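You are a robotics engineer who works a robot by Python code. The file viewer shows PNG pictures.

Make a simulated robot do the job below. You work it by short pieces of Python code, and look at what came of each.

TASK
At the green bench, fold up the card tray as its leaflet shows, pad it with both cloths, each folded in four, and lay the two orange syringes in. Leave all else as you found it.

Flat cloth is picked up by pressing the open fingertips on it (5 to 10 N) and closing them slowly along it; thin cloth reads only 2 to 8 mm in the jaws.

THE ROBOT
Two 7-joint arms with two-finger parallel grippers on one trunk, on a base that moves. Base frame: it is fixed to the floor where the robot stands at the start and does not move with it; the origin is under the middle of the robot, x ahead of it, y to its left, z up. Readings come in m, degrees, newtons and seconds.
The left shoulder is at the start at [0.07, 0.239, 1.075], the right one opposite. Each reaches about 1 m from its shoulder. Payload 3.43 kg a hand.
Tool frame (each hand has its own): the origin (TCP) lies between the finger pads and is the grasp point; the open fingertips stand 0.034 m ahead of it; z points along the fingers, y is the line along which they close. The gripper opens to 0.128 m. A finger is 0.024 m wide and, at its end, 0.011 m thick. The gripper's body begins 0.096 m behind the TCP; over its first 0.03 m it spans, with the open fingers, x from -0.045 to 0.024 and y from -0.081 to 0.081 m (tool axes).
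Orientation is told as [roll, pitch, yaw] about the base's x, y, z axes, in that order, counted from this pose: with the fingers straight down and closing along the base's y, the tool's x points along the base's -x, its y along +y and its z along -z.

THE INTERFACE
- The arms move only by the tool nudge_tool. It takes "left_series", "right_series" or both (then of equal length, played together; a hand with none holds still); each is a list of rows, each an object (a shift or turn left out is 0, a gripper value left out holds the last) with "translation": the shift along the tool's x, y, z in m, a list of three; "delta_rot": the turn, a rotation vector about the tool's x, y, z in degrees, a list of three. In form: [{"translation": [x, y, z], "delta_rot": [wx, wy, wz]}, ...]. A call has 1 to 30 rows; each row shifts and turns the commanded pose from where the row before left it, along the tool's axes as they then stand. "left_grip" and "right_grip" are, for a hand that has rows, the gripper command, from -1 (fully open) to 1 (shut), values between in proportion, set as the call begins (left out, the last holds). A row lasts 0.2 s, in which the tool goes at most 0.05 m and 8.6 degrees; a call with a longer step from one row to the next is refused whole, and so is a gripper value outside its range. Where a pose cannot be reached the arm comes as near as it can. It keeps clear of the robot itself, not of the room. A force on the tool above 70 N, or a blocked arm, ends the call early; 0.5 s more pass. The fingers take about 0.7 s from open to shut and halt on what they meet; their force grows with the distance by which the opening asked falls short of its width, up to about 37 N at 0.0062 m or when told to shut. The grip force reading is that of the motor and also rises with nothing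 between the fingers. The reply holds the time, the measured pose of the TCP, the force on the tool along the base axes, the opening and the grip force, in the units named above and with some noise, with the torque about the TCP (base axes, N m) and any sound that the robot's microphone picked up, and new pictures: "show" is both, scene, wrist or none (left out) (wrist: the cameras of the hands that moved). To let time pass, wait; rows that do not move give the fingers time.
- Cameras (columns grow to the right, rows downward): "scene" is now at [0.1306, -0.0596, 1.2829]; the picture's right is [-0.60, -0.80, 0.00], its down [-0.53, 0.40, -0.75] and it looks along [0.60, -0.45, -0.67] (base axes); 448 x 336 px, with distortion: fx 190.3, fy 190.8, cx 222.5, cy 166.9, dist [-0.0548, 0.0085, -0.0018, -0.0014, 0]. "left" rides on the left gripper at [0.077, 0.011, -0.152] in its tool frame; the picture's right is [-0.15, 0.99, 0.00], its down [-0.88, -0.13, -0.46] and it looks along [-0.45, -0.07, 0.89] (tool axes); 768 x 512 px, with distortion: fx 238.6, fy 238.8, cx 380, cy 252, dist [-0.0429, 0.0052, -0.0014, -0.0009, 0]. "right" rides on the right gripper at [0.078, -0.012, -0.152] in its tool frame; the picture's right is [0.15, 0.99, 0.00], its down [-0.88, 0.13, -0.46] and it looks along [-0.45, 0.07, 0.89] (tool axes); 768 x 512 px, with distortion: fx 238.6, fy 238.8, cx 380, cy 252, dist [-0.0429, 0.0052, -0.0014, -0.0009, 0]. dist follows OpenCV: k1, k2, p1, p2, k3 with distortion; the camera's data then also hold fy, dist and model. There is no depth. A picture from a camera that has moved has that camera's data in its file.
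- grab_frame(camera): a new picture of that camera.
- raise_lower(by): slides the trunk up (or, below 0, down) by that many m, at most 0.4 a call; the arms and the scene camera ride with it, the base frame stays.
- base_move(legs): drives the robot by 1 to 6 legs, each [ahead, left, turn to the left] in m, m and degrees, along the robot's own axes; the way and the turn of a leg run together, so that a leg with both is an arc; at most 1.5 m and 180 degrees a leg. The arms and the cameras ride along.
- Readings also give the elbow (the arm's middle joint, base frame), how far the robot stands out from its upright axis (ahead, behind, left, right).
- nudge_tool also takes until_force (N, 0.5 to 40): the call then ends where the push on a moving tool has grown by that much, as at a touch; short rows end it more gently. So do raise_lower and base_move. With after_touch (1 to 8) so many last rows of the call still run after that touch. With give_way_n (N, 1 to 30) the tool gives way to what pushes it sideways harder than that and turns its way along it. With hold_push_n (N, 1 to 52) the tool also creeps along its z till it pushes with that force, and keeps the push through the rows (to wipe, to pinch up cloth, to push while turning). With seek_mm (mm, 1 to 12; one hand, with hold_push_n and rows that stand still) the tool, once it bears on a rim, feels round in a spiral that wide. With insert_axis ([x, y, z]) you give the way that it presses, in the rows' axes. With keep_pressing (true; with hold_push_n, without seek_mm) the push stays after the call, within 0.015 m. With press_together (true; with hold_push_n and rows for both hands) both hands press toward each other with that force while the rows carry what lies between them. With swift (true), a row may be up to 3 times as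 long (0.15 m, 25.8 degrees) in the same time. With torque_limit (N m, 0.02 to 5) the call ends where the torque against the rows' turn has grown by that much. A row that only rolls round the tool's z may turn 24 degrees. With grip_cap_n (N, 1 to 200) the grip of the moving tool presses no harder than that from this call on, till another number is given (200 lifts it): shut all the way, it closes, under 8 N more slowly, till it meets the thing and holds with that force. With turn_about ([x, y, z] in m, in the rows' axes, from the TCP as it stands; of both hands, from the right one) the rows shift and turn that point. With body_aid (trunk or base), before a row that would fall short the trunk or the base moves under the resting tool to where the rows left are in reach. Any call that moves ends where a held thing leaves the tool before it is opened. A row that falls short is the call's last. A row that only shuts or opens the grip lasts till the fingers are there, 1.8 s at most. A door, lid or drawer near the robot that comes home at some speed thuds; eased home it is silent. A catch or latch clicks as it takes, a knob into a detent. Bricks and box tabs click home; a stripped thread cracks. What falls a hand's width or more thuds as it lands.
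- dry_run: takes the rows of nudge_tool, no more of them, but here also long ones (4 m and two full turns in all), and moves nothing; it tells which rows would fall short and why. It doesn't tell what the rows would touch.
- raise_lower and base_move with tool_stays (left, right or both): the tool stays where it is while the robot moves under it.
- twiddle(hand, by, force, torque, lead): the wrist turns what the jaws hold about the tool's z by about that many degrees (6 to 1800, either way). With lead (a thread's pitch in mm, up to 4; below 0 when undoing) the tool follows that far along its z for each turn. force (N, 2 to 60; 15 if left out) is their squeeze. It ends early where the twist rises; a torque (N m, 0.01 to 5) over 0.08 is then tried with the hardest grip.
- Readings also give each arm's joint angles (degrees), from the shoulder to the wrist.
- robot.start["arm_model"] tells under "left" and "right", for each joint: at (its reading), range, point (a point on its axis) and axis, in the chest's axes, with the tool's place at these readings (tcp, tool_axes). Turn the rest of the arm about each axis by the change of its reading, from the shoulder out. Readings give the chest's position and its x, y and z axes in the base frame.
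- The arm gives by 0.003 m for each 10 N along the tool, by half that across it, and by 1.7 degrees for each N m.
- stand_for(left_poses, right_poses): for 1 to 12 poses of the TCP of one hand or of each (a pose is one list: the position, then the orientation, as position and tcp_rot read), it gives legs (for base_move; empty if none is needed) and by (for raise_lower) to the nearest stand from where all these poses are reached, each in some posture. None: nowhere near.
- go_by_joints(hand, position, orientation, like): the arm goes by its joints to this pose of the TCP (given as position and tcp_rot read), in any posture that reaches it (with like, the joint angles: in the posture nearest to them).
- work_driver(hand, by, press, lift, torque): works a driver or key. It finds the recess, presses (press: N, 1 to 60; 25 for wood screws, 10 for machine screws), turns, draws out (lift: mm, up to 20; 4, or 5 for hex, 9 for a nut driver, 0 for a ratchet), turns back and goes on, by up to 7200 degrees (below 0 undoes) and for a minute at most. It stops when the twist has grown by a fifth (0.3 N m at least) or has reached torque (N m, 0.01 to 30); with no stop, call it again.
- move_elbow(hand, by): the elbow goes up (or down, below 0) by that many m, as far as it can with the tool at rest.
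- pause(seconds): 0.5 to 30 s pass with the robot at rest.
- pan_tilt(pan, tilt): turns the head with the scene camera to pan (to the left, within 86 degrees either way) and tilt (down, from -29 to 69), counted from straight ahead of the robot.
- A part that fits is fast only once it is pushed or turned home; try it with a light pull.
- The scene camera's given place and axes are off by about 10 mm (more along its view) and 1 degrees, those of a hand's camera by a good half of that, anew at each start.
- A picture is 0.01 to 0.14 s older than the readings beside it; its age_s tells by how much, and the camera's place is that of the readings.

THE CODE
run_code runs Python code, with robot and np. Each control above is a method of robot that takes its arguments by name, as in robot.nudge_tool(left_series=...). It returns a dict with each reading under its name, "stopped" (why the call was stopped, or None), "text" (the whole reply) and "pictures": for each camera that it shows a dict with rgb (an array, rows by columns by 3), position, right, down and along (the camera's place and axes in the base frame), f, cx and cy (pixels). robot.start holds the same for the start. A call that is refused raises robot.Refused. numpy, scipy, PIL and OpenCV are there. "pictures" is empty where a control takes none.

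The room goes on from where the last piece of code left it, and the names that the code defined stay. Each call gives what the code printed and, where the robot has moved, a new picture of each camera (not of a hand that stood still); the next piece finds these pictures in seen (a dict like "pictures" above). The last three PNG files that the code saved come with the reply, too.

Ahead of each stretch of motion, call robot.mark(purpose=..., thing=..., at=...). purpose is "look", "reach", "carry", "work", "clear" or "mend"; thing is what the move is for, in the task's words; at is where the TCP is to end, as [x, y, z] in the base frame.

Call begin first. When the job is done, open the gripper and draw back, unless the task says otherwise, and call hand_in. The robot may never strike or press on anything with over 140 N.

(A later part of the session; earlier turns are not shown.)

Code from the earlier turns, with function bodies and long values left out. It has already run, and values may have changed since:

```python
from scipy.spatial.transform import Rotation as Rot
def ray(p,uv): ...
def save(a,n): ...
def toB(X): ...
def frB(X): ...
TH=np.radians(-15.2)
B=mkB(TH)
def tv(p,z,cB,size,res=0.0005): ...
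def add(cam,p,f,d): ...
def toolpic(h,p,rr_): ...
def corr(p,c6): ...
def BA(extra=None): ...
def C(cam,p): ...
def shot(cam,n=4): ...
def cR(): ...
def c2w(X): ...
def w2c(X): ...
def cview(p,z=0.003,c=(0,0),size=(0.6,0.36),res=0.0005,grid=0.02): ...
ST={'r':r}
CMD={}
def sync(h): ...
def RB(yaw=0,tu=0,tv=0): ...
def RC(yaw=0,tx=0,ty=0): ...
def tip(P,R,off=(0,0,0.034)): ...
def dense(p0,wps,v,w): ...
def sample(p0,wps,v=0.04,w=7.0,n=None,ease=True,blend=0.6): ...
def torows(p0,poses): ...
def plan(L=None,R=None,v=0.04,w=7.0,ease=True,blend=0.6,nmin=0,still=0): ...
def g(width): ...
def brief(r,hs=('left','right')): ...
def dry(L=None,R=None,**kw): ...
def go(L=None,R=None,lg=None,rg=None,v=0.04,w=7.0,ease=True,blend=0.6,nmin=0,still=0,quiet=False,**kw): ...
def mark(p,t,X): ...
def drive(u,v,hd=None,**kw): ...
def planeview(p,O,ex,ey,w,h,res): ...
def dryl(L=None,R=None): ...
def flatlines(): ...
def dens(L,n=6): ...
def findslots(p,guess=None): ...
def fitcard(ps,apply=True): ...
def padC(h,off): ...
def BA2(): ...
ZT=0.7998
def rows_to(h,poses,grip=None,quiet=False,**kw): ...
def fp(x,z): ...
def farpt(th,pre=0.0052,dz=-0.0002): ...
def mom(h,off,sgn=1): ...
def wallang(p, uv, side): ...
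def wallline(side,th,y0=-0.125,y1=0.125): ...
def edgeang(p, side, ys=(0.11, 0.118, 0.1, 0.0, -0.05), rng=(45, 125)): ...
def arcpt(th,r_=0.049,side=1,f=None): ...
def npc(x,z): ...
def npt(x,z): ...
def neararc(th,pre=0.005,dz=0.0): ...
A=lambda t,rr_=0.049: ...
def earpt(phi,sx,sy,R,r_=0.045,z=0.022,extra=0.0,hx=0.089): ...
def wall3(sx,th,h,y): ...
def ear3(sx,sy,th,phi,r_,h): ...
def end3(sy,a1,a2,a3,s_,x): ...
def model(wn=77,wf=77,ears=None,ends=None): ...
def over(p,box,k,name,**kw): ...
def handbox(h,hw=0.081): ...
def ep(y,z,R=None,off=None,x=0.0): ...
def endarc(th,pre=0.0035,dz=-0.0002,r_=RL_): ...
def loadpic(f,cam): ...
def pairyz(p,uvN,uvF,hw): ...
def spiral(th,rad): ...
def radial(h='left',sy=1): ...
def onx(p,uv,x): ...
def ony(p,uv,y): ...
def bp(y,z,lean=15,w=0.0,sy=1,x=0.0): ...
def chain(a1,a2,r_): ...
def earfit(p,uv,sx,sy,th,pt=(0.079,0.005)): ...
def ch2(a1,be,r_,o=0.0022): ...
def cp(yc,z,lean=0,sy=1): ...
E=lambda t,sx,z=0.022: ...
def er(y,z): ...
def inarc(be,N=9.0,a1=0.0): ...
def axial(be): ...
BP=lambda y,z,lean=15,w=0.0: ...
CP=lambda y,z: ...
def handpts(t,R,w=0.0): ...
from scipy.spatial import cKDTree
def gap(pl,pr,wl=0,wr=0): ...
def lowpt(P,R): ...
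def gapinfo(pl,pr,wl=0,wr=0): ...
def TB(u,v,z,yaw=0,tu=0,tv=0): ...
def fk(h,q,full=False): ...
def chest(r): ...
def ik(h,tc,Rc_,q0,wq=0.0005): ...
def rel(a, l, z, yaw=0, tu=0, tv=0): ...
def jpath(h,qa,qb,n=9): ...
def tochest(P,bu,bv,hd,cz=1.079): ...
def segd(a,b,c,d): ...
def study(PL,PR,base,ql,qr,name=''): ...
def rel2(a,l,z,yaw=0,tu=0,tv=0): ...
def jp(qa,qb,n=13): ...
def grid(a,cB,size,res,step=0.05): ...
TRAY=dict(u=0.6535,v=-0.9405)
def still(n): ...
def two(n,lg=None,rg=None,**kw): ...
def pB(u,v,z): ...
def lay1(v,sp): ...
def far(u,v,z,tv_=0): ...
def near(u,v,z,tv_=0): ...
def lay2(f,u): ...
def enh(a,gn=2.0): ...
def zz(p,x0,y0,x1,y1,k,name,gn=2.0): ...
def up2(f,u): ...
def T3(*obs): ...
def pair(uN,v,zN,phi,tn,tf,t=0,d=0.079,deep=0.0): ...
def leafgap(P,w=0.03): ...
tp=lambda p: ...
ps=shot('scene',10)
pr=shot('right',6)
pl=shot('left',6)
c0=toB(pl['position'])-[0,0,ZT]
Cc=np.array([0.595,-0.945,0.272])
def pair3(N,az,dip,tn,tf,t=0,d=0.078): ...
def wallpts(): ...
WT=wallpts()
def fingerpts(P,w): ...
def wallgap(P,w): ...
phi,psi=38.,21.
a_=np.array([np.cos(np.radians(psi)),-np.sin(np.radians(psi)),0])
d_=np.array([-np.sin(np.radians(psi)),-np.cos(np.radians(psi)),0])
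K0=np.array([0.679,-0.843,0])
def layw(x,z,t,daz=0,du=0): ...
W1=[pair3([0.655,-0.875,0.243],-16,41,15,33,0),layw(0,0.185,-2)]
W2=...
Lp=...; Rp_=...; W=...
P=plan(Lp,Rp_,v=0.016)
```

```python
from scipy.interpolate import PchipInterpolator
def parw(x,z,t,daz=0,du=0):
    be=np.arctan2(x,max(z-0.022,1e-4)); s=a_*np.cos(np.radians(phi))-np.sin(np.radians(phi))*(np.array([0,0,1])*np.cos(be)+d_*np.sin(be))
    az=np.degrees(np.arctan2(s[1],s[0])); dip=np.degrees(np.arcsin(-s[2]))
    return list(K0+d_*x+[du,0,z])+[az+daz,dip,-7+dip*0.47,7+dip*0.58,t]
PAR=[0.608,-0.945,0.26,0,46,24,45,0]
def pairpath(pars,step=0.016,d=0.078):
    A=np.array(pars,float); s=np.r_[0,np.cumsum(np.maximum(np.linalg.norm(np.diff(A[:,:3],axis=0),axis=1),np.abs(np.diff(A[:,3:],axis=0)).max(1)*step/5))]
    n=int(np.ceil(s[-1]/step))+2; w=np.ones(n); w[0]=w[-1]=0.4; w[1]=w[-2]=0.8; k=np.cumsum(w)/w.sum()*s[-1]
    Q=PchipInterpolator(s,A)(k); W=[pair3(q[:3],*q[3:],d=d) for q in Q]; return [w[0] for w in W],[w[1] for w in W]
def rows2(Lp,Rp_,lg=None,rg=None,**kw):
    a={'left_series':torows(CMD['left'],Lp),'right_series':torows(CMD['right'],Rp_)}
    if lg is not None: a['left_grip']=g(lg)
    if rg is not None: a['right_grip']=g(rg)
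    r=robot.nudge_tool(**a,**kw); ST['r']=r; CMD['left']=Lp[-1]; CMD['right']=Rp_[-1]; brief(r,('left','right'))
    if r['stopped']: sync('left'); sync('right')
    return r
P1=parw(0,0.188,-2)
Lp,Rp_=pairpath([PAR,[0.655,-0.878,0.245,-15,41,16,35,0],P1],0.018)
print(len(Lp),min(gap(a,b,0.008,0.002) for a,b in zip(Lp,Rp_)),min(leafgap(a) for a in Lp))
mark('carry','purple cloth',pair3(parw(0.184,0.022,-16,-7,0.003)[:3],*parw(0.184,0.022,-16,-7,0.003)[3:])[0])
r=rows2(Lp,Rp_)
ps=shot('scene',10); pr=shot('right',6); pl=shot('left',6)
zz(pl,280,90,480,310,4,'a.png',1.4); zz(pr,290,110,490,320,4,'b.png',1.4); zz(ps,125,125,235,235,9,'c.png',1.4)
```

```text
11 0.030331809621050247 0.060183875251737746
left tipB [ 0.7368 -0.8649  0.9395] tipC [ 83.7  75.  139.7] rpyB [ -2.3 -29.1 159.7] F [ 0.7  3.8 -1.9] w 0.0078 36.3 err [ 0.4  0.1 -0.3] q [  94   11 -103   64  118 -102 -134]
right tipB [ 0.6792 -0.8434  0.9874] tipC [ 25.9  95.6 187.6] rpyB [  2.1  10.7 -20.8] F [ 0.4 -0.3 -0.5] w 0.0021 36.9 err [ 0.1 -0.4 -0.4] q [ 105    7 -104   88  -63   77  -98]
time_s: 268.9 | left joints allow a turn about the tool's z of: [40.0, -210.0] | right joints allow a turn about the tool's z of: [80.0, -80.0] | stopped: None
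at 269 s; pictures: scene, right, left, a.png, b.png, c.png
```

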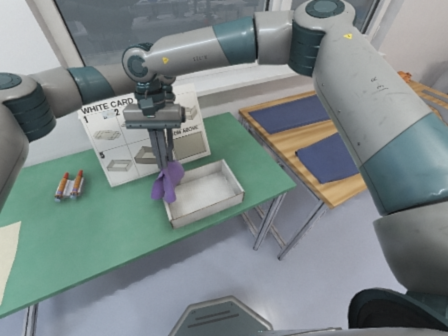

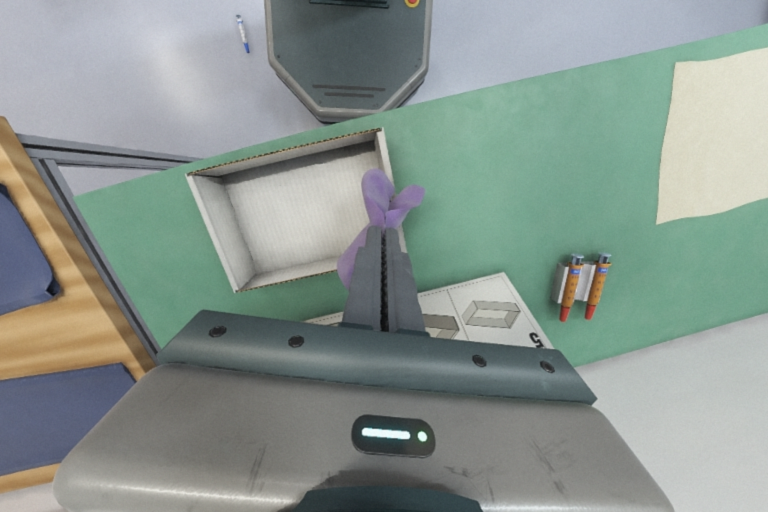

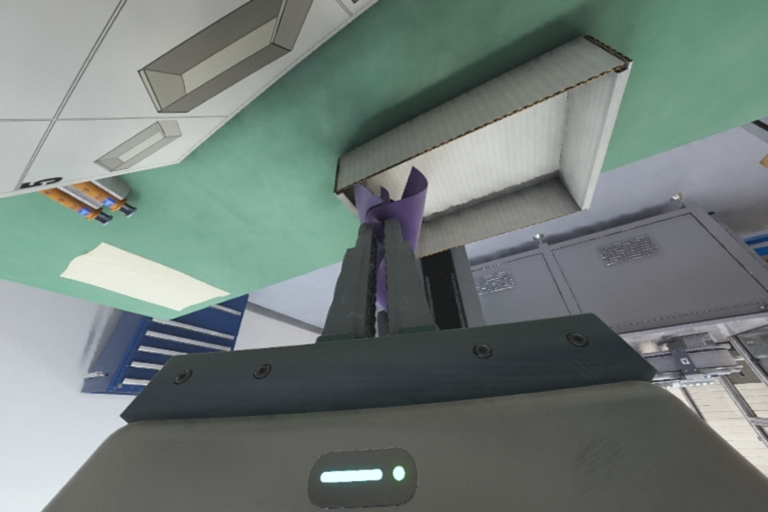

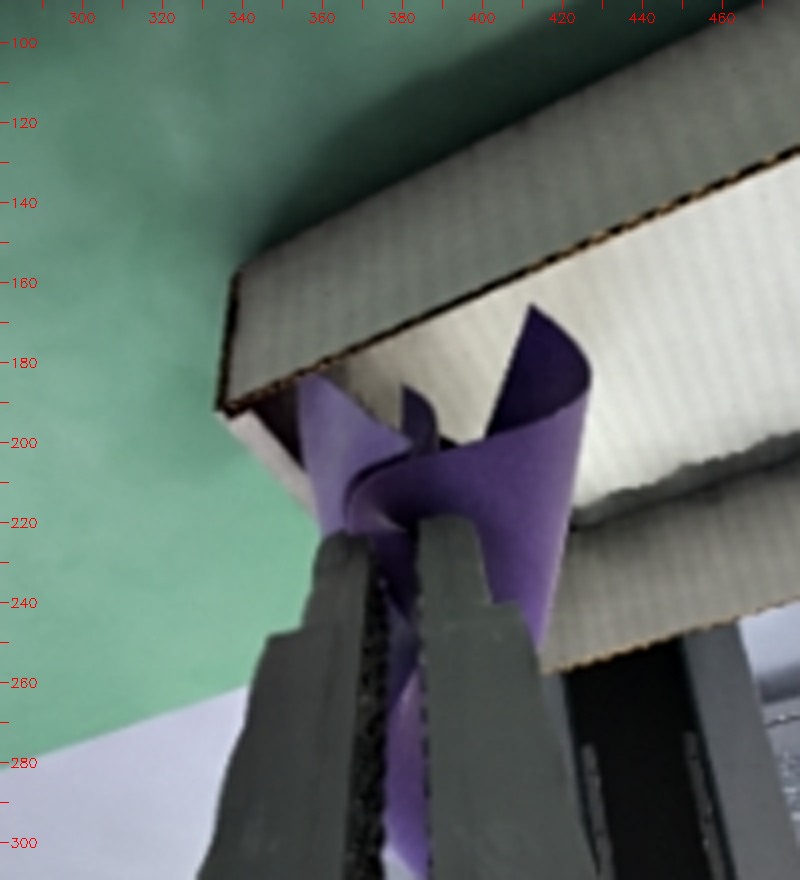

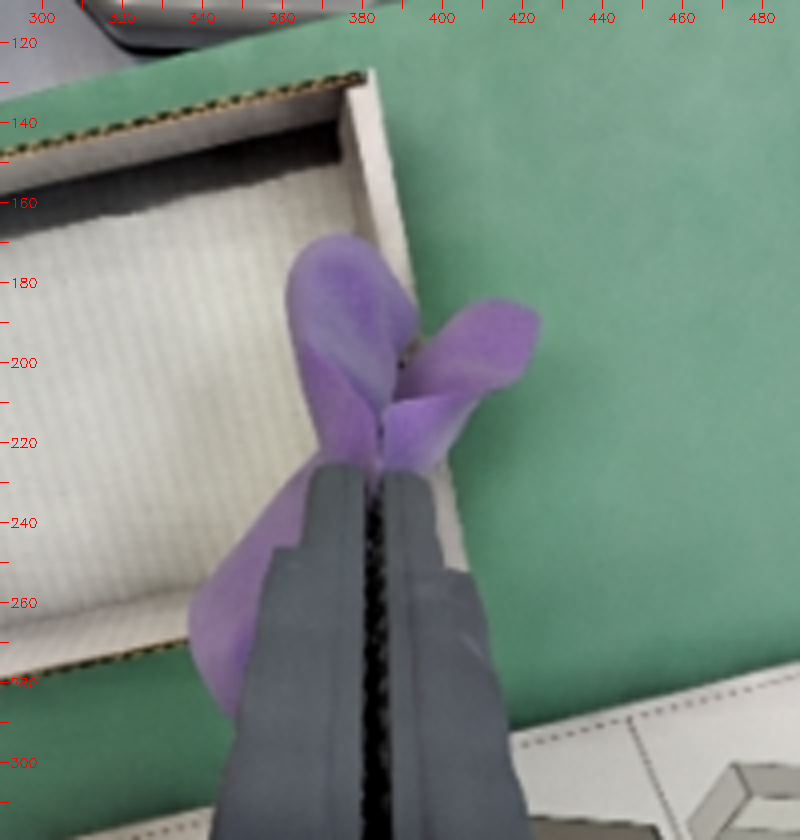

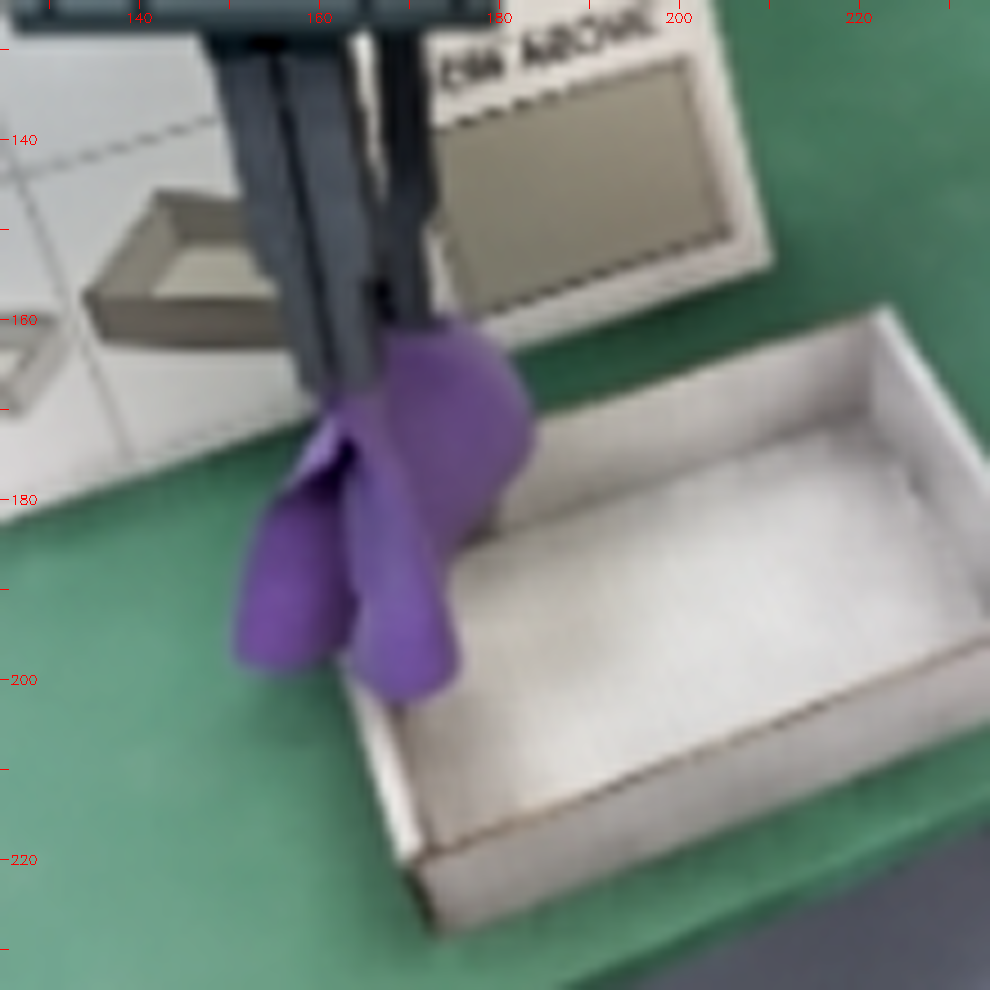

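```python
PE=parw(0.184,0.022,-16,-7,0.003)
Lp,Rp_=pairpath([P1,parw(0.02,0.157,-6),parw(0.07,0.125,-12,0,-0.002),parw(0.12,0.086,-16,0,-0.002),parw(0.158,0.049,-17,-2),PE],0.014)
print(len(Lp),min(gap(a,b,0.008,0.002) for a,b in zip(Lp,Rp_)),min(leafgap(a) for a in Lp),min(wallgap(a,0.008) for a in Lp),min(wallgap(a,0.002) for a in Rp_))
r=rows2(Lp,Rp_)
ps=shot('scene',10); pr=shot('right',6); pl=shot('left',6)
zz(pl,220,170,440,340,5,'a.png',1.5); zz(pr,330,170,530,340,5,'b.png',1.5); zz(ps,155,150,255,235,10,'c.png',1.5)
```

```text
20 0.01876172702351199 0.0495715824453851 0.0115 0.0121
left tipB [ 0.6927 -1.0027  0.8213] tipC [ 41.8 -63.5  21.5] rpyB [ -16.1   -6.7 -169. ] F [-0.   1.6 -0.8] w 0.0078 36.3 err [-0.3 -1.5 -0.5] q [  88   -8 -112   59  106  -86  -91]
right tipB [ 0.6161 -1.0163  0.8213] tipC [-34.6 -78.3  21.5] rpyB [16.2 -6.8  9.2] F [-0.   0.1  1.2] w 0.0021 37.4 err [ 0.1 -1.6 -0.5] q [  87   40 -109  115  -96   55 -130]
time_s: 274.0 | left joints allow a turn about the tool's z of: [80.0, -170.0] | right joints allow a turn about the tool's z of: [170.0, -40.0] | stopped: None
at 274 s; pictures: scene, right, left, a.png, b.png, c.png
```

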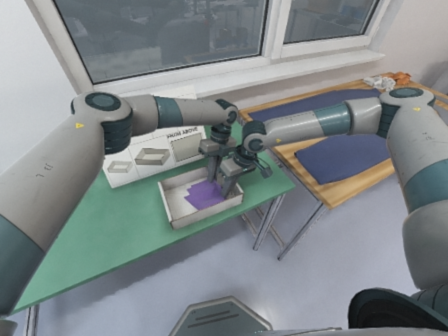

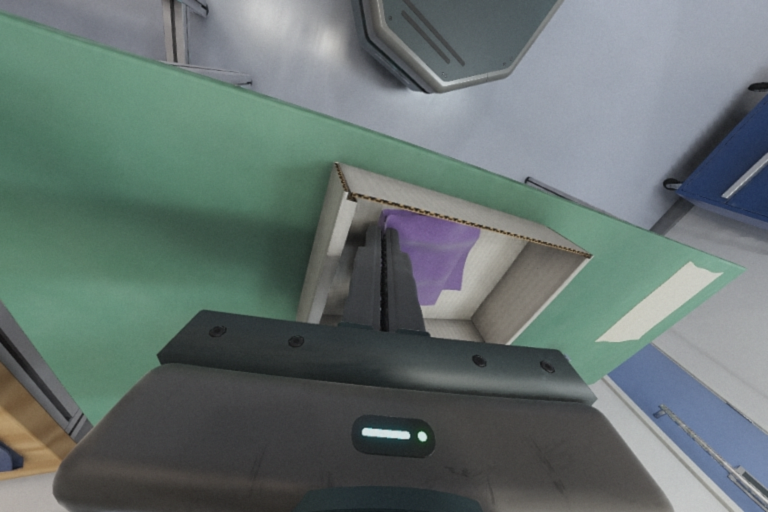

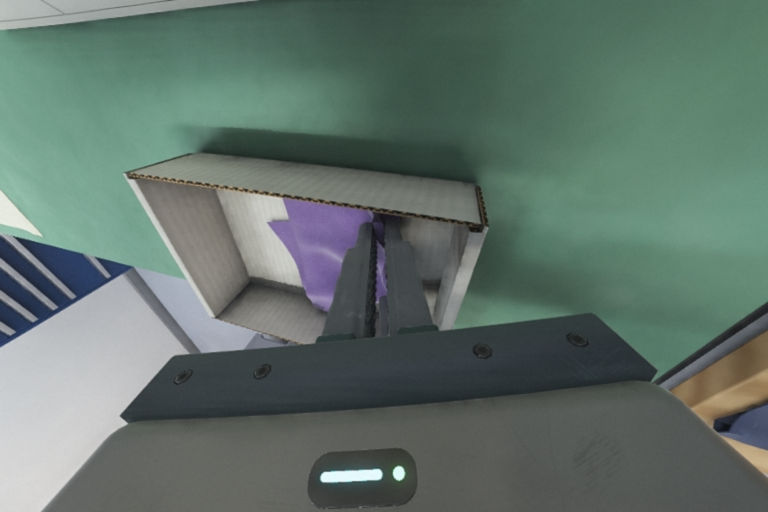

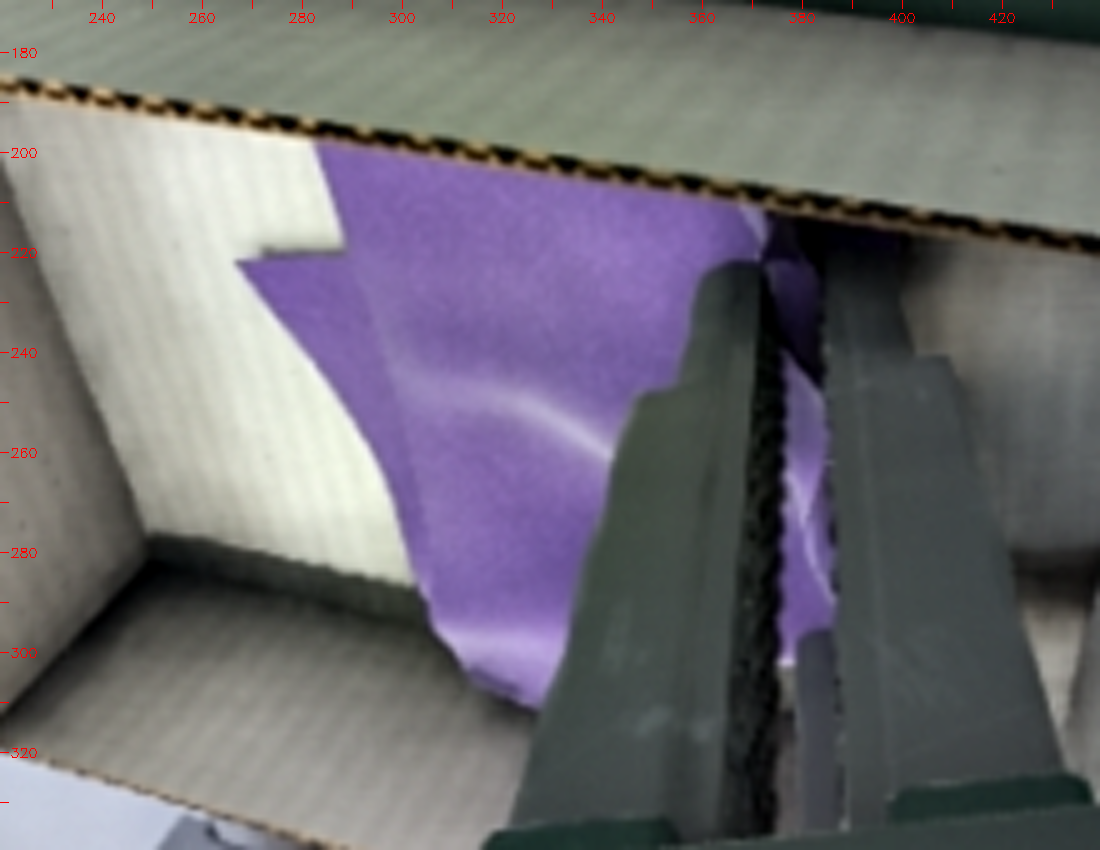

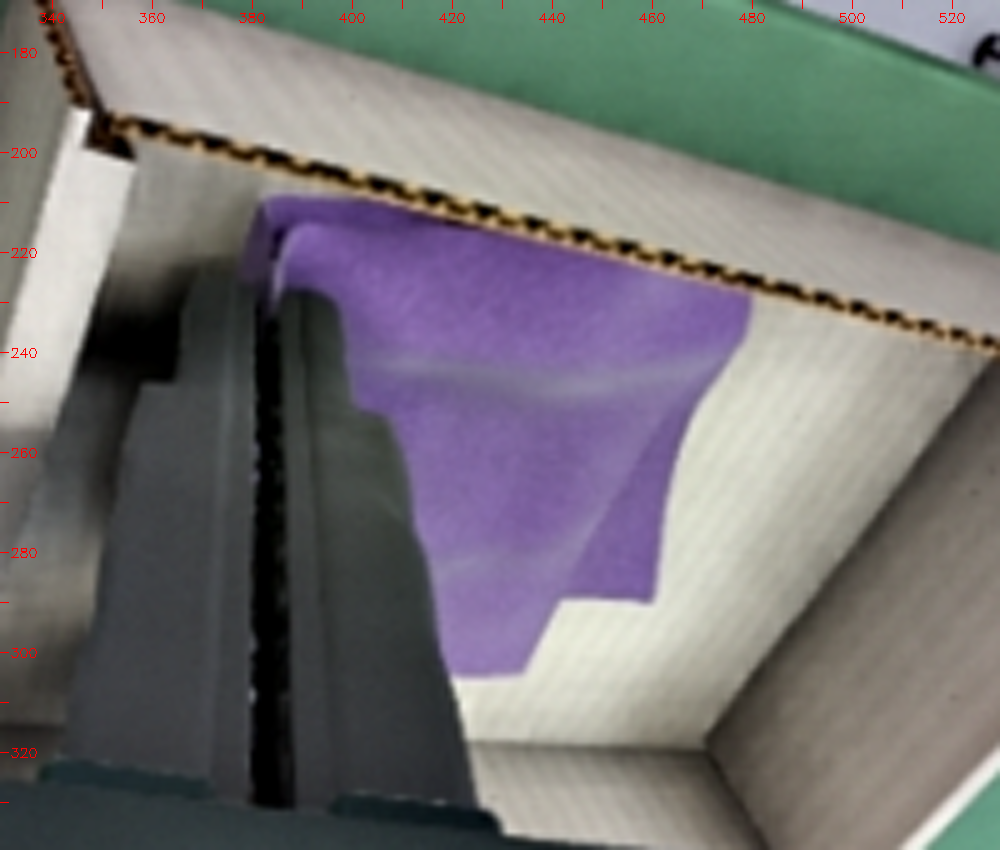

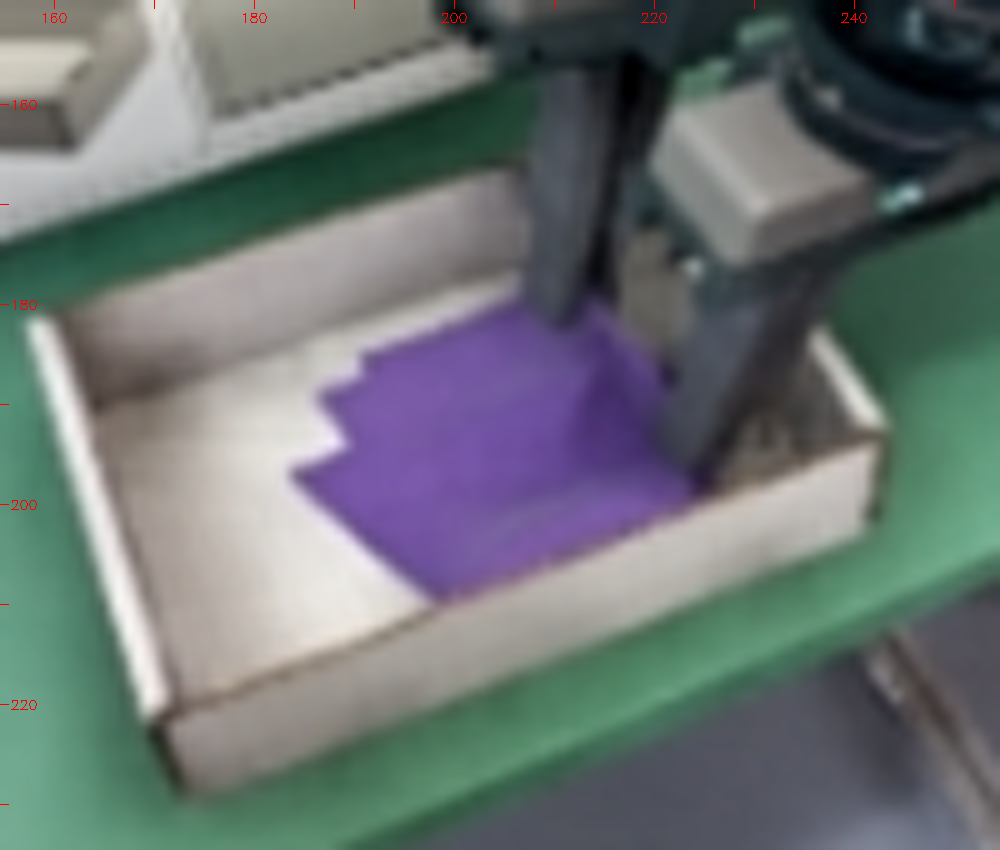

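```python
print('inner',T3((pr,(460,290)),(ps,(183.3,196.8)),(pl,(266.5,221.5))),'top',T3((pr,(434,304)),(ps,(186.3,189))))
def along(P,s): return (P[0]-P[1][:,2]*s,P[1])
L0,R0_=CMD['left'],CMD['right']
Lp=[along(L0,0.004)+(0.002,),along(L0,0.06)+(0.02,),TB(0.69,-0.975,0.20,-160,4,-4),TB(0.68,-0.94,0.33,-135,0,0)]
Rp_=[along(R0_,0.004)+(0.002,),along(R0_,0.06)+(0.02,),TB(0.585,-1.08,0.13,-5,-8,-10),TB(0.56,-1.17,0.16,-50,0,0)]
dry(Lp,Rp_,v=0.03)
P=plan(Lp,Rp_,v=0.03)
for a,b in zip(P['left'],P['right']):
    print((toB(tp(a))-[0,0,ZT]).round(3),(toB(tp(b))-[0,0,ZT]).round(3),'gap',round(gap(a,b,0.008,0.018),3),'wall',wallgap(a,0.008),wallgap(b,0.018))
```

```text
inner (array([ 0.6767, -0.8809,  0.0089]), [0.5, 0.1, 0.4]) top (array([ 0.7084, -0.9024,  0.0043]), [0.1, 0.0])
15 rows: every row is in reach
[ 0.693 -1.001  0.023] [ 0.616 -1.015  0.023] gap 0.019 wall 0.0192 0.0043
[ 0.693 -1.002  0.025] [ 0.616 -1.016  0.025] gap 0.02 wall 0.0192 0.0044
[ 0.695 -1.005  0.035] [ 0.615 -1.019  0.035] gap 0.022 wall 0.0193 0.0057
[ 0.698 -1.009  0.053] [ 0.614 -1.025  0.054] gap 0.027 wall 0.0203 0.0096
[ 0.701 -1.014  0.072] [ 0.612 -1.031  0.073] gap 0.032 wall 0.0206 0.0092
[ 0.701 -1.011  0.095] [ 0.605 -1.045  0.093] gap 0.042 wall 0.0328 0.0223
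[ 0.698 -1.001  0.122] [ 0.594 -1.065  0.114] gap 0.054 wall 0.058 0.0472
[ 0.695 -0.992  0.149] [ 0.585 -1.082  0.13 ] gap 0.064 wall 0.0849 0.066
[ 0.692 -0.983  0.176] [ 0.581 -1.096  0.135] gap 0.074 wall 0.1123 0.0739
[ 0.69  -0.974  0.204] [ 0.577 -1.11   0.14 ] gap 0.08 wall 0.14 0.0814
[ 0.687 -0.967  0.231] [ 0.574 -1.123  0.144] gap 0.094 wall 0.1682 0.0905
[ 0.685 -0.959  0.26 ] [ 0.57  -1.137  0.149] gap 0.118 wall 0.1966 0.1007
[ 0.683 -0.951  0.288] [ 0.566 -1.15   0.153] gap 0.135 wall 0.225 0.1118
[ 0.681 -0.944  0.316] [ 0.562 -1.163  0.158] gap 0.147 wall 0.2535 0.1236
[ 0.68 -0.94  0.33] [ 0.56 -1.17  0.16] gap 0.155 wall 0.2677 0.1298
at 274 s; pictures: scene
```

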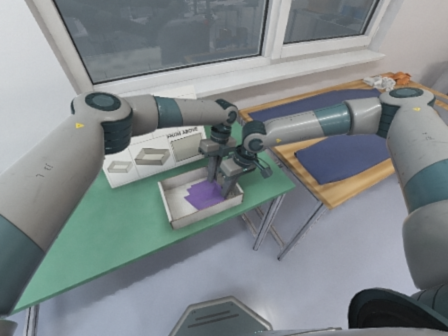

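```python
mark('mend','purple cloth',Lp[-1])
r=go(Lp,Rp_,rg=0.018,v=0.028)
ps=shot('scene',10); pr=shot('right',6); pl=shot('left',6)
zz(pl,280,90,480,310,4,'a.png',1.4); zz(ps,140,70,270,230,6,'c.png',1.4)
```

```text
left tipB [ 0.68   -0.9412  1.1301] tipC [ 28.1  -2.2 330.3] rpyB [  -0.2    0.1 -134.8] F [ 0.1  0.9 -0.3] w 0.0078 36.7 err [-0.  -1.3  0.3] q [ 118   12 -100   91  117  -86  -45]
right tipB [ 0.5601 -1.1708  0.9591] tipC [ -88.2 -233.7  159.3] rpyB [  0.1   0.1 -50. ] F [-0.4 -0.  -0.2] w 0.0183 0.0 err [ 0.1 -0.9 -0.7] q [ 106   53 -109  122  -85   80  -78]
time_s: 279.0 | left joints allow a turn about the tool's z of: [130.0, -250.0] | right joints allow a turn about the tool's z of: [250.0, -90.0] | stopped: None
at 281 s; pictures: scene, right, left, a.png, c.png
```

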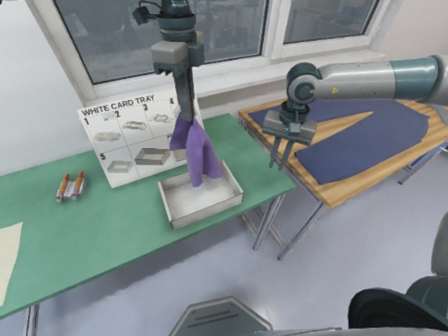

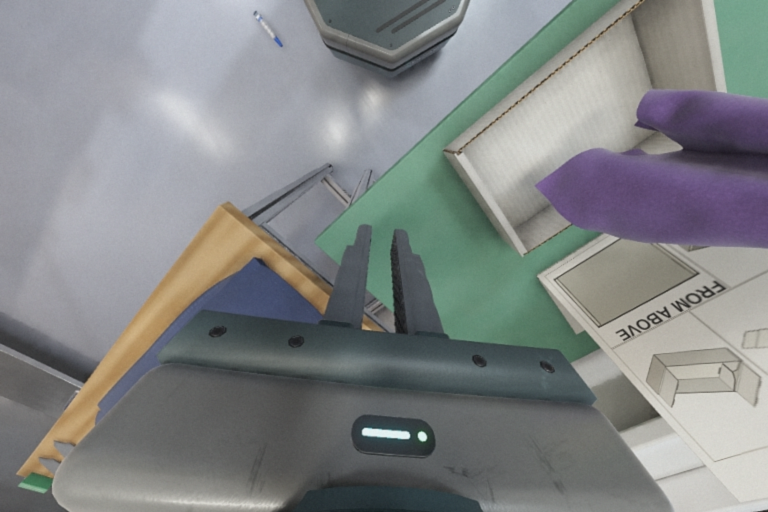

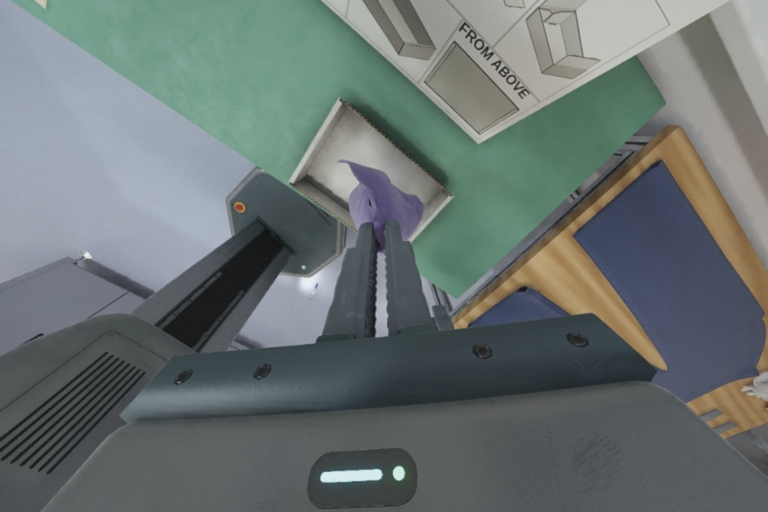

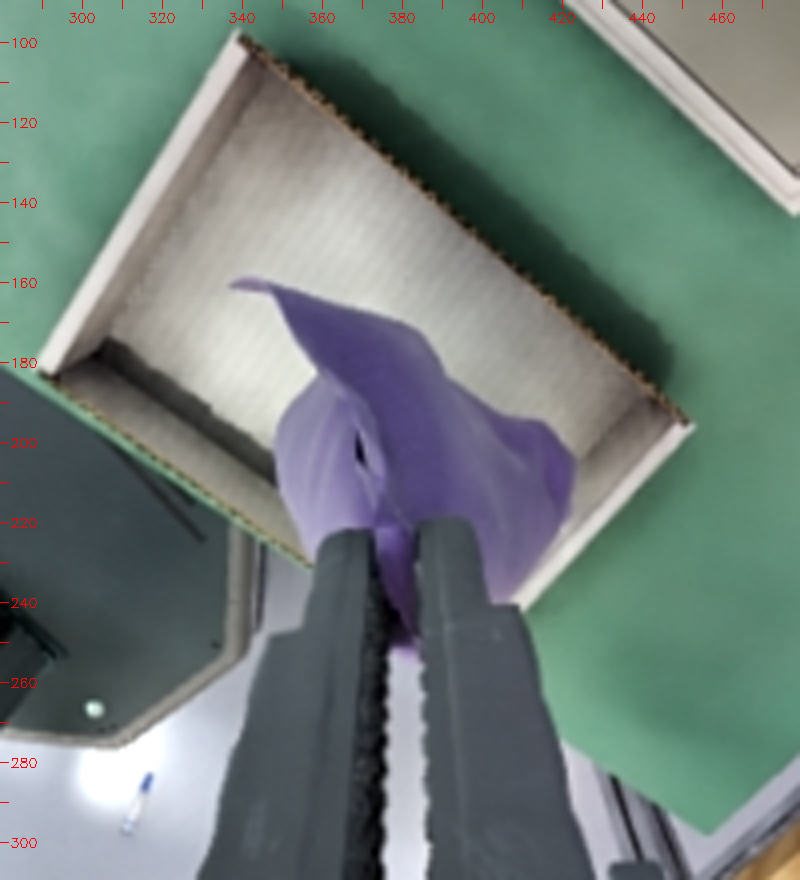

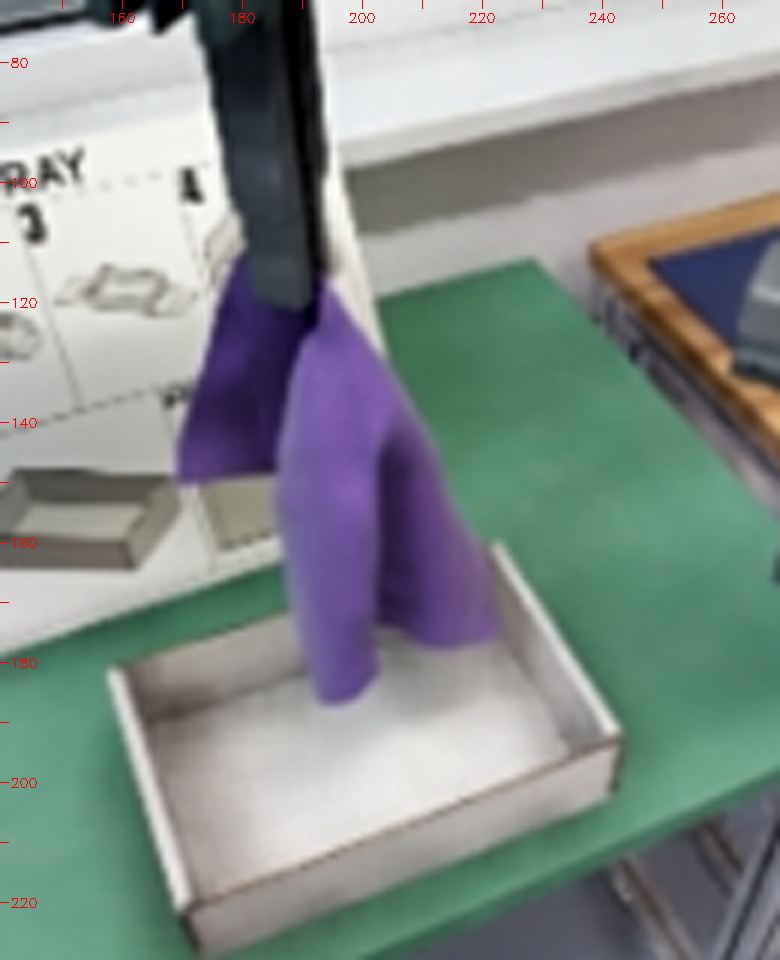

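```python
zz(pr,510,60,768,280,4,'a.png',1.6)
print('C',T3((pr,(536,185)),(ps,(222,176))),'C2',T3((pr,(536,185)),(ps,(222,176)),(pl,(422,205))))
print('A',T3((pl,(337,161)),(ps,(169.3,150))))
for q in [(195,186.5),(200,185),(203,176)]: print(q,T3((pr,(635,124)),(ps,q)),T3((pr,(648,91)),(ps,q)))
```

```text
C (array([ 0.6459, -1.023 ,  0.0903]), [0.4, 0.1]) C2 (array([ 0.6708, -1.0278,  0.0627]), [15.6, 2.0, 8.6])
A (array([ 0.687 , -0.8759,  0.2373]), [0.5, 0.2])
(195, 186.5) (array([ 0.6499, -0.9218,  0.0911]), [6.4, 1.8]) (array([ 0.6252, -0.918 ,  0.1137]), [1.2, 0.3])
(200, 185) (array([ 0.6376, -0.9357,  0.1086]), [8.4, 2.2]) (array([ 0.6153, -0.9314,  0.1286]), [1.0, 0.2])
(203, 176) (array([ 0.633 , -0.9513,  0.1368]), [4.6, 1.1]) (array([ 0.612 , -0.9471,  0.1551]), [13.6, 3.0])
at 281 s; pictures: a.png
```

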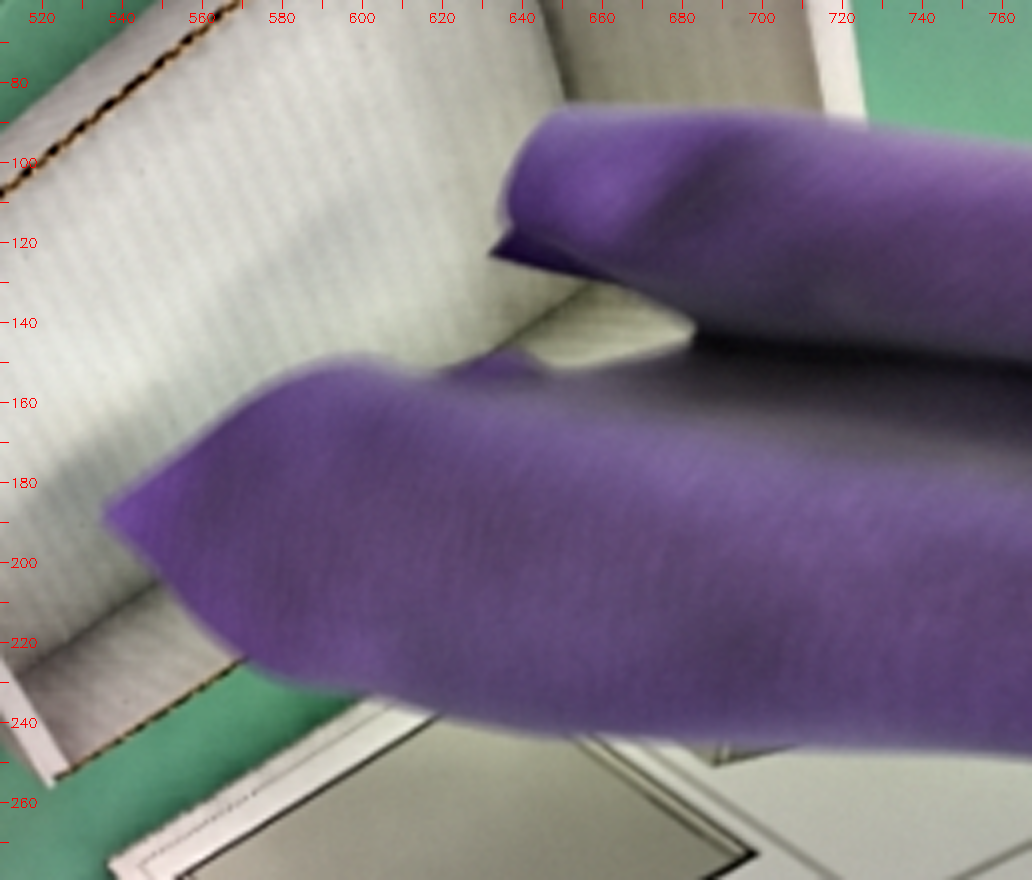

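```python
mark('mend','purple cloth',TB(0.812,-0.495,0.025,-165,-5))
r=drive(0.08,-0.35,np.degrees(TH)-15)
Lp=[TB(0.605,-0.50,0.25,-155),TB(0.665,-0.498,0.185,-162),TB(0.745,-0.496,0.10,-165,-3),TB(0.812,-0.495,0.028,-165,-5)]
dry(Lp,None,v=0.022)
print(min(gap(a,CMD['right'],0.01,0.02) for a in plan(Lp,None,v=0.022)['left']),leafgap(Lp[-1]))
```

```text
base [ 0.0798 -0.3458  0.    ] -30.4
left tipB [ 0.6237 -0.5135  1.1306] tipC [-34.7 424.5 330.8] rpyB [  -0.2   -0.  -135.3] F [-0.1  0.6  0.4] w 0.0078 36.5 err [0. 0. 0.] q [ 118   12 -100   91  117  -86  -45]
right tipB [ 0.5014 -0.7424  0.9592] tipC [-153.5  193.8  159.4] rpyB [  0.1   0.1 -50.4] F [-0.5 -0.5  0. ] w 0.0183 0.1 err [0. 0. 0.] q [ 106   53 -109  122  -85   80  -78]
time_s: 284.3 | stopped: None
19 rows: every row is in reach
0.1426512661925586 0.11673720941448126
at 285 s; pictures: scene, right, left
```

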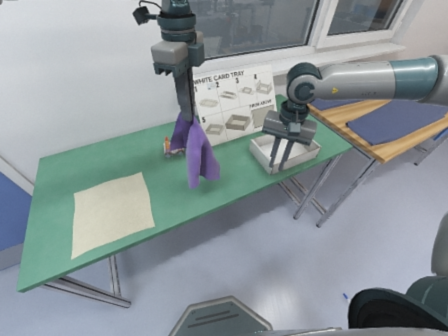

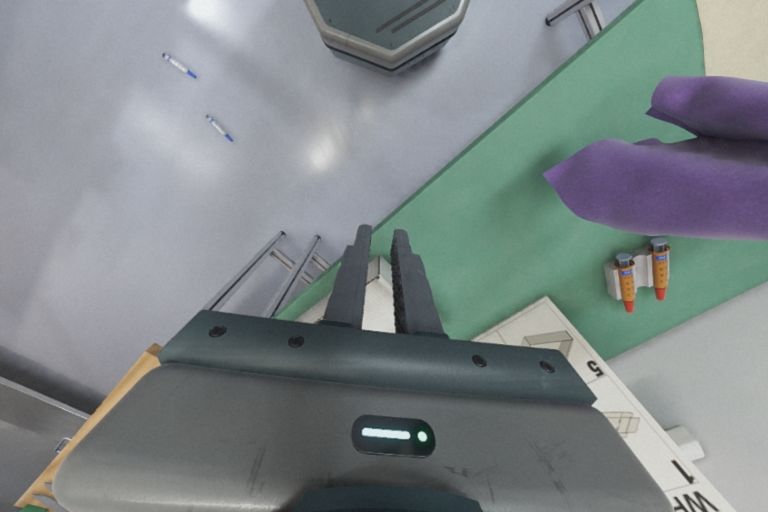

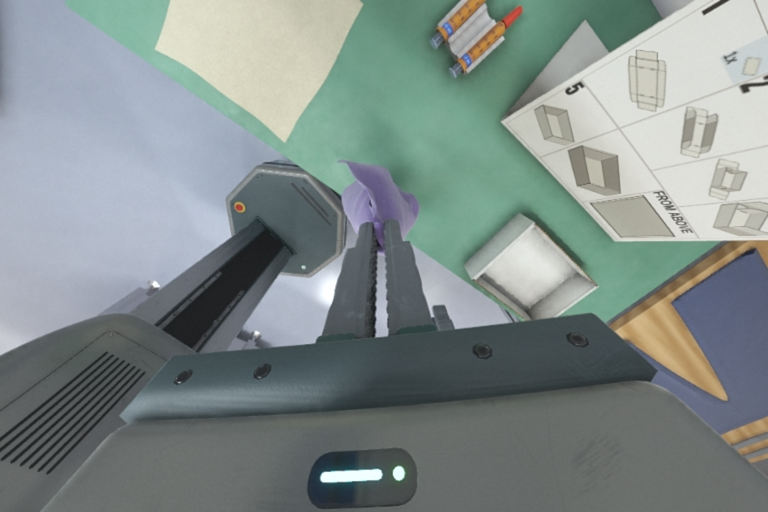

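```python
Lp=[TB(0.60,-0.485,0.25,-137),TB(0.66,-0.48,0.185,-140),TB(0.74,-0.48,0.10,-140,-3),TB(0.805,-0.48,0.028,-140,-5)]
mark('mend','purple cloth',Lp[-1])
r=go(Lp,None,v=0.022)
ps=shot('scene',10); pr=shot('right',6)
cB=(0.69,-0.5)
a=tv(pr,ZT+0.004,cB,(0.34,0.34),0.0004); save(grid(enh(a,1.6),cB,0,0.0004,0.02),'a.png')
a=tv(ps,ZT+0.004,cB,(0.34,0.34),0.0004); save(grid(enh(a,1.6),cB,0,0.0004,0.02),'b.png')
```

```text
left tipB [ 0.8059 -0.4804  0.828 ] tipC [146.9 460.4  28.2] rpyB [   3.2    3.6 -139.8] F [-0.   0.4  0.3] w 0.0078 36.6 err [ 1.  -0.4  0.2] q [  92   12 -113   68   96  -68  -69]
time_s: 289.0 | left joints allow a turn about the tool's z of: [100.0, -240.0] | stopped: None
at 289 s; pictures: scene, left, a.png, b.png
```

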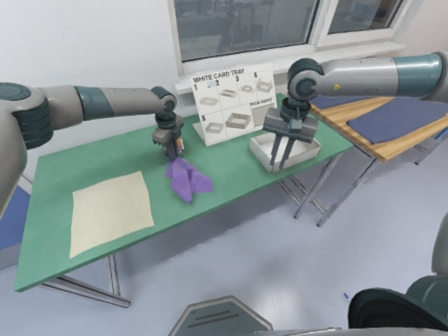

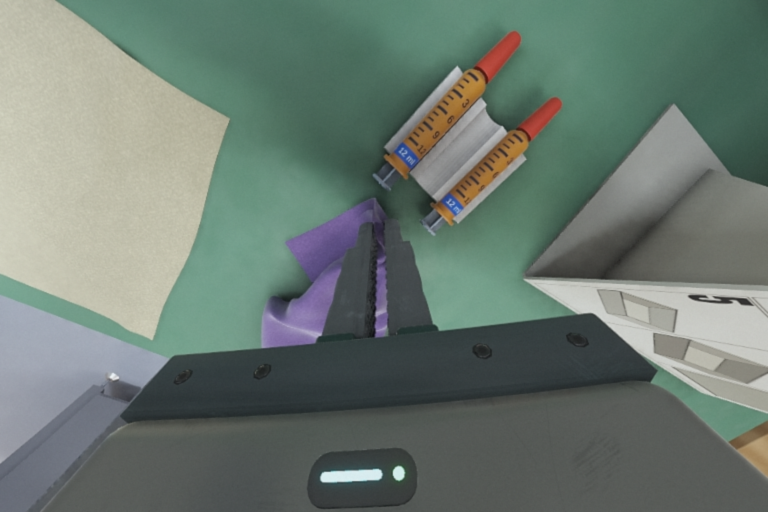

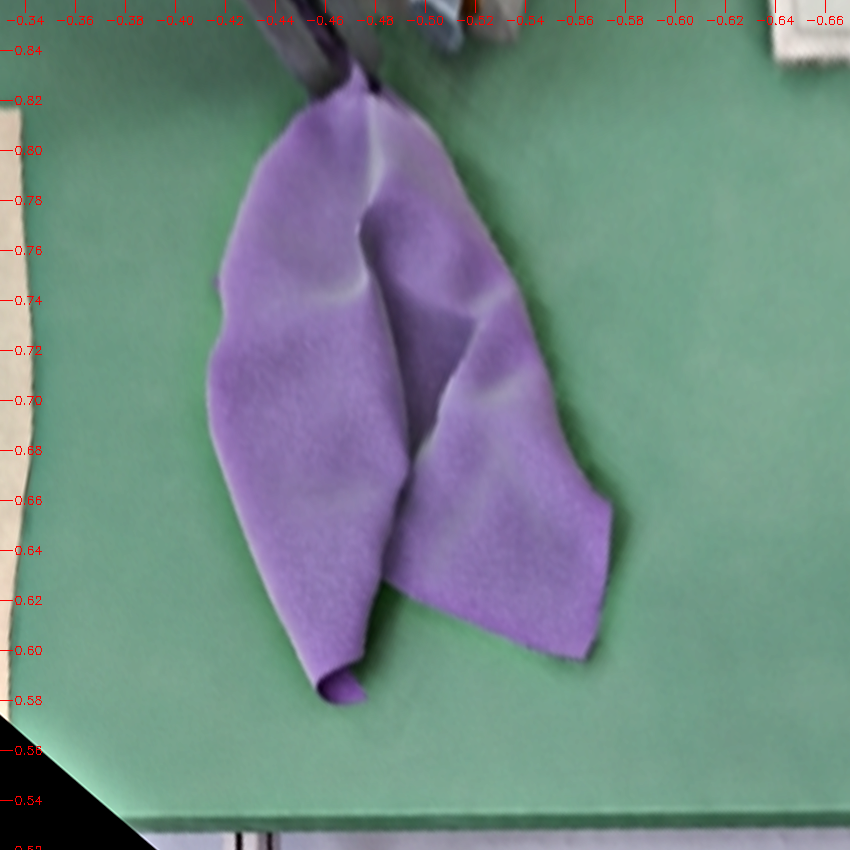

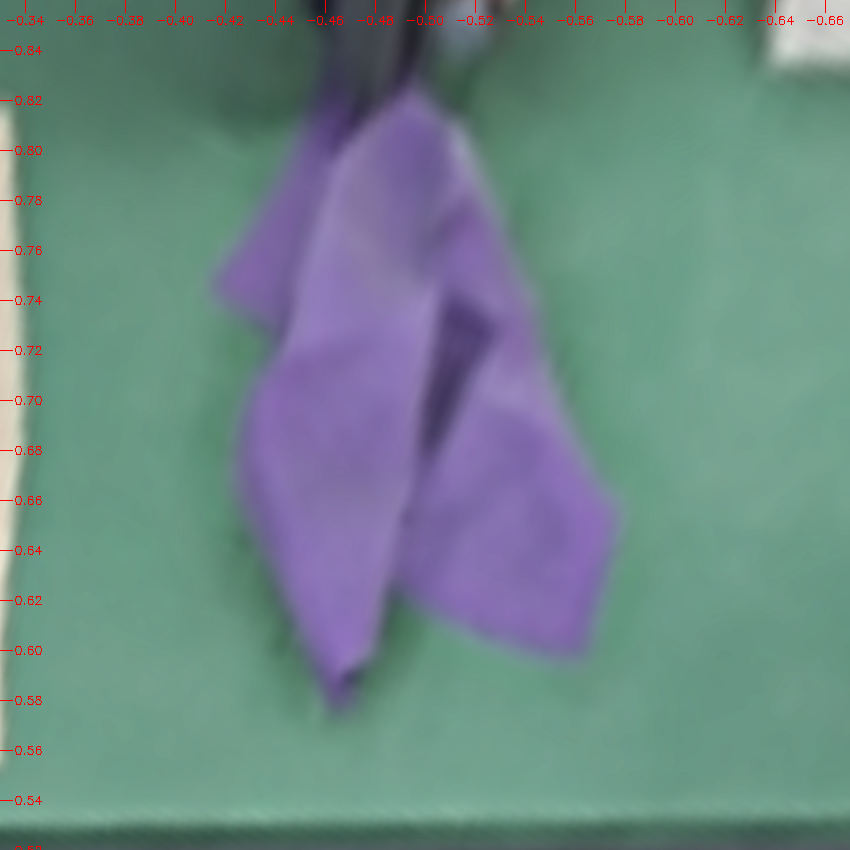

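```python
CPn=np.array([0.596,-0.564])+0.026*np.array([0.30,0.95])+0.028*np.array([0.95,-0.30]); print(CPn)
Rp_=[TB(CPn[0]-0.015,CPn[1]-0.03,0.06,-102),TB(CPn[0],CPn[1],0.008,-107)]
dry(None,Rp_,v=0.03)
print([float(round(gap(CMD['left'],b,0.008,0.034),3)) for b in plan(None,Rp_,v=0.03)['right']])
Ld=[TB(0.795,-0.52,0.035,-135,-5),TB(0.775,-0.61,0.035,-120,-5)]; Rd=[TB(0.625,-0.60,0.016,-100),TB(0.622,-0.715,0.016,-90)]
dryl([CMD['left']]*2+Ld,Rp_+Rd); print(gap(Ld[0],Rd[0],0.008,0.004),gap(Ld[1],Rd[1],0.008,0.004),leafgap(Ld[1]),wallgap(Rd[1],0.004))
```

```text
[ 0.6304 -0.5477]
11 rows: every row is in reach
[0.25, 0.223, 0.198, 0.173, 0.15, 0.122, 0.093, 0.068, 0.055, 0.047, 0.04]
every row is in reach
0.04283605875477982 0.03767698092900634 0.056216248842579586 0.0923
at 289 s; pictures: scene
```

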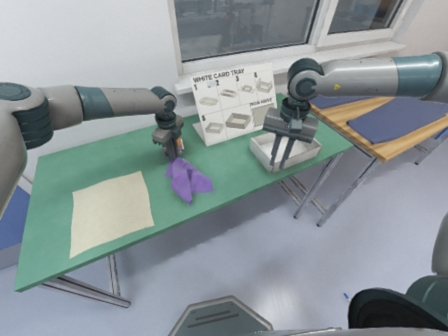

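```python
def one(h,n,w=None,**kw):
    a={h+'_series':still(n)}
    if w is not None: a[h+'_grip']=g(w)
    r=robot.nudge_tool(**a,**kw); ST['r']=r; sync(h); brief(r,[h]); return r
mark('mend','purple cloth',TB(CPn[0],CPn[1],0.001,-107))
r=go(None,Rp_,rg=0.034,v=0.028)
if not r['stopped']:
    r=one('right',6,hold_push_n=7)
    r=one('right',8,0,hold_push_n=7,grip_cap_n=26)
pr=shot('right',4); zz(pr,280,90,520,310,4,'a.png',1.4)
```

```text
right tipB [ 0.63   -0.5492  0.807 ] tipC [-27.9 389.    7.2] rpyB [  -0.2   -0.2 -107.1] F [-0.4 -0.5  0.1] w 0.0342 0.1 err [-0.3 -1.4 -0.8] q [  90   19 -110   98  -93   70   -9]
time_s: 292.9 | right joints allow a turn about the tool's z of: [180.0, -160.0] | stopped: None
right tipB [ 0.6306 -0.549   0.8014] tipC [-27.3 389.2   1.6] rpyB [   0.1   -0.2 -107.1] F [-1.8 -1.3  8.9] w 0.0342 0.1 err [0. 0. 0.] q [  89   19 -110   97  -94   70   -9]
time_s: 294.3 | right joints allow a turn about the tool's z of: [180.0, -160.0] | stopped: None
right tipB [ 0.6308 -0.549   0.8012] tipC [-27.1 389.2   1.4] rpyB [  -0.     0.2 -107.1] F [-1.   0.   6.7] w 0.0021 22.6 err [0. 0. 0.] q [  89   19 -110   97  -94   70   -9]
time_s: 297.1 | right joints allow a turn about the tool's z of: [180.0, -160.0] | stopped: None
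at 297 s; pictures: scene, right, a.png
```

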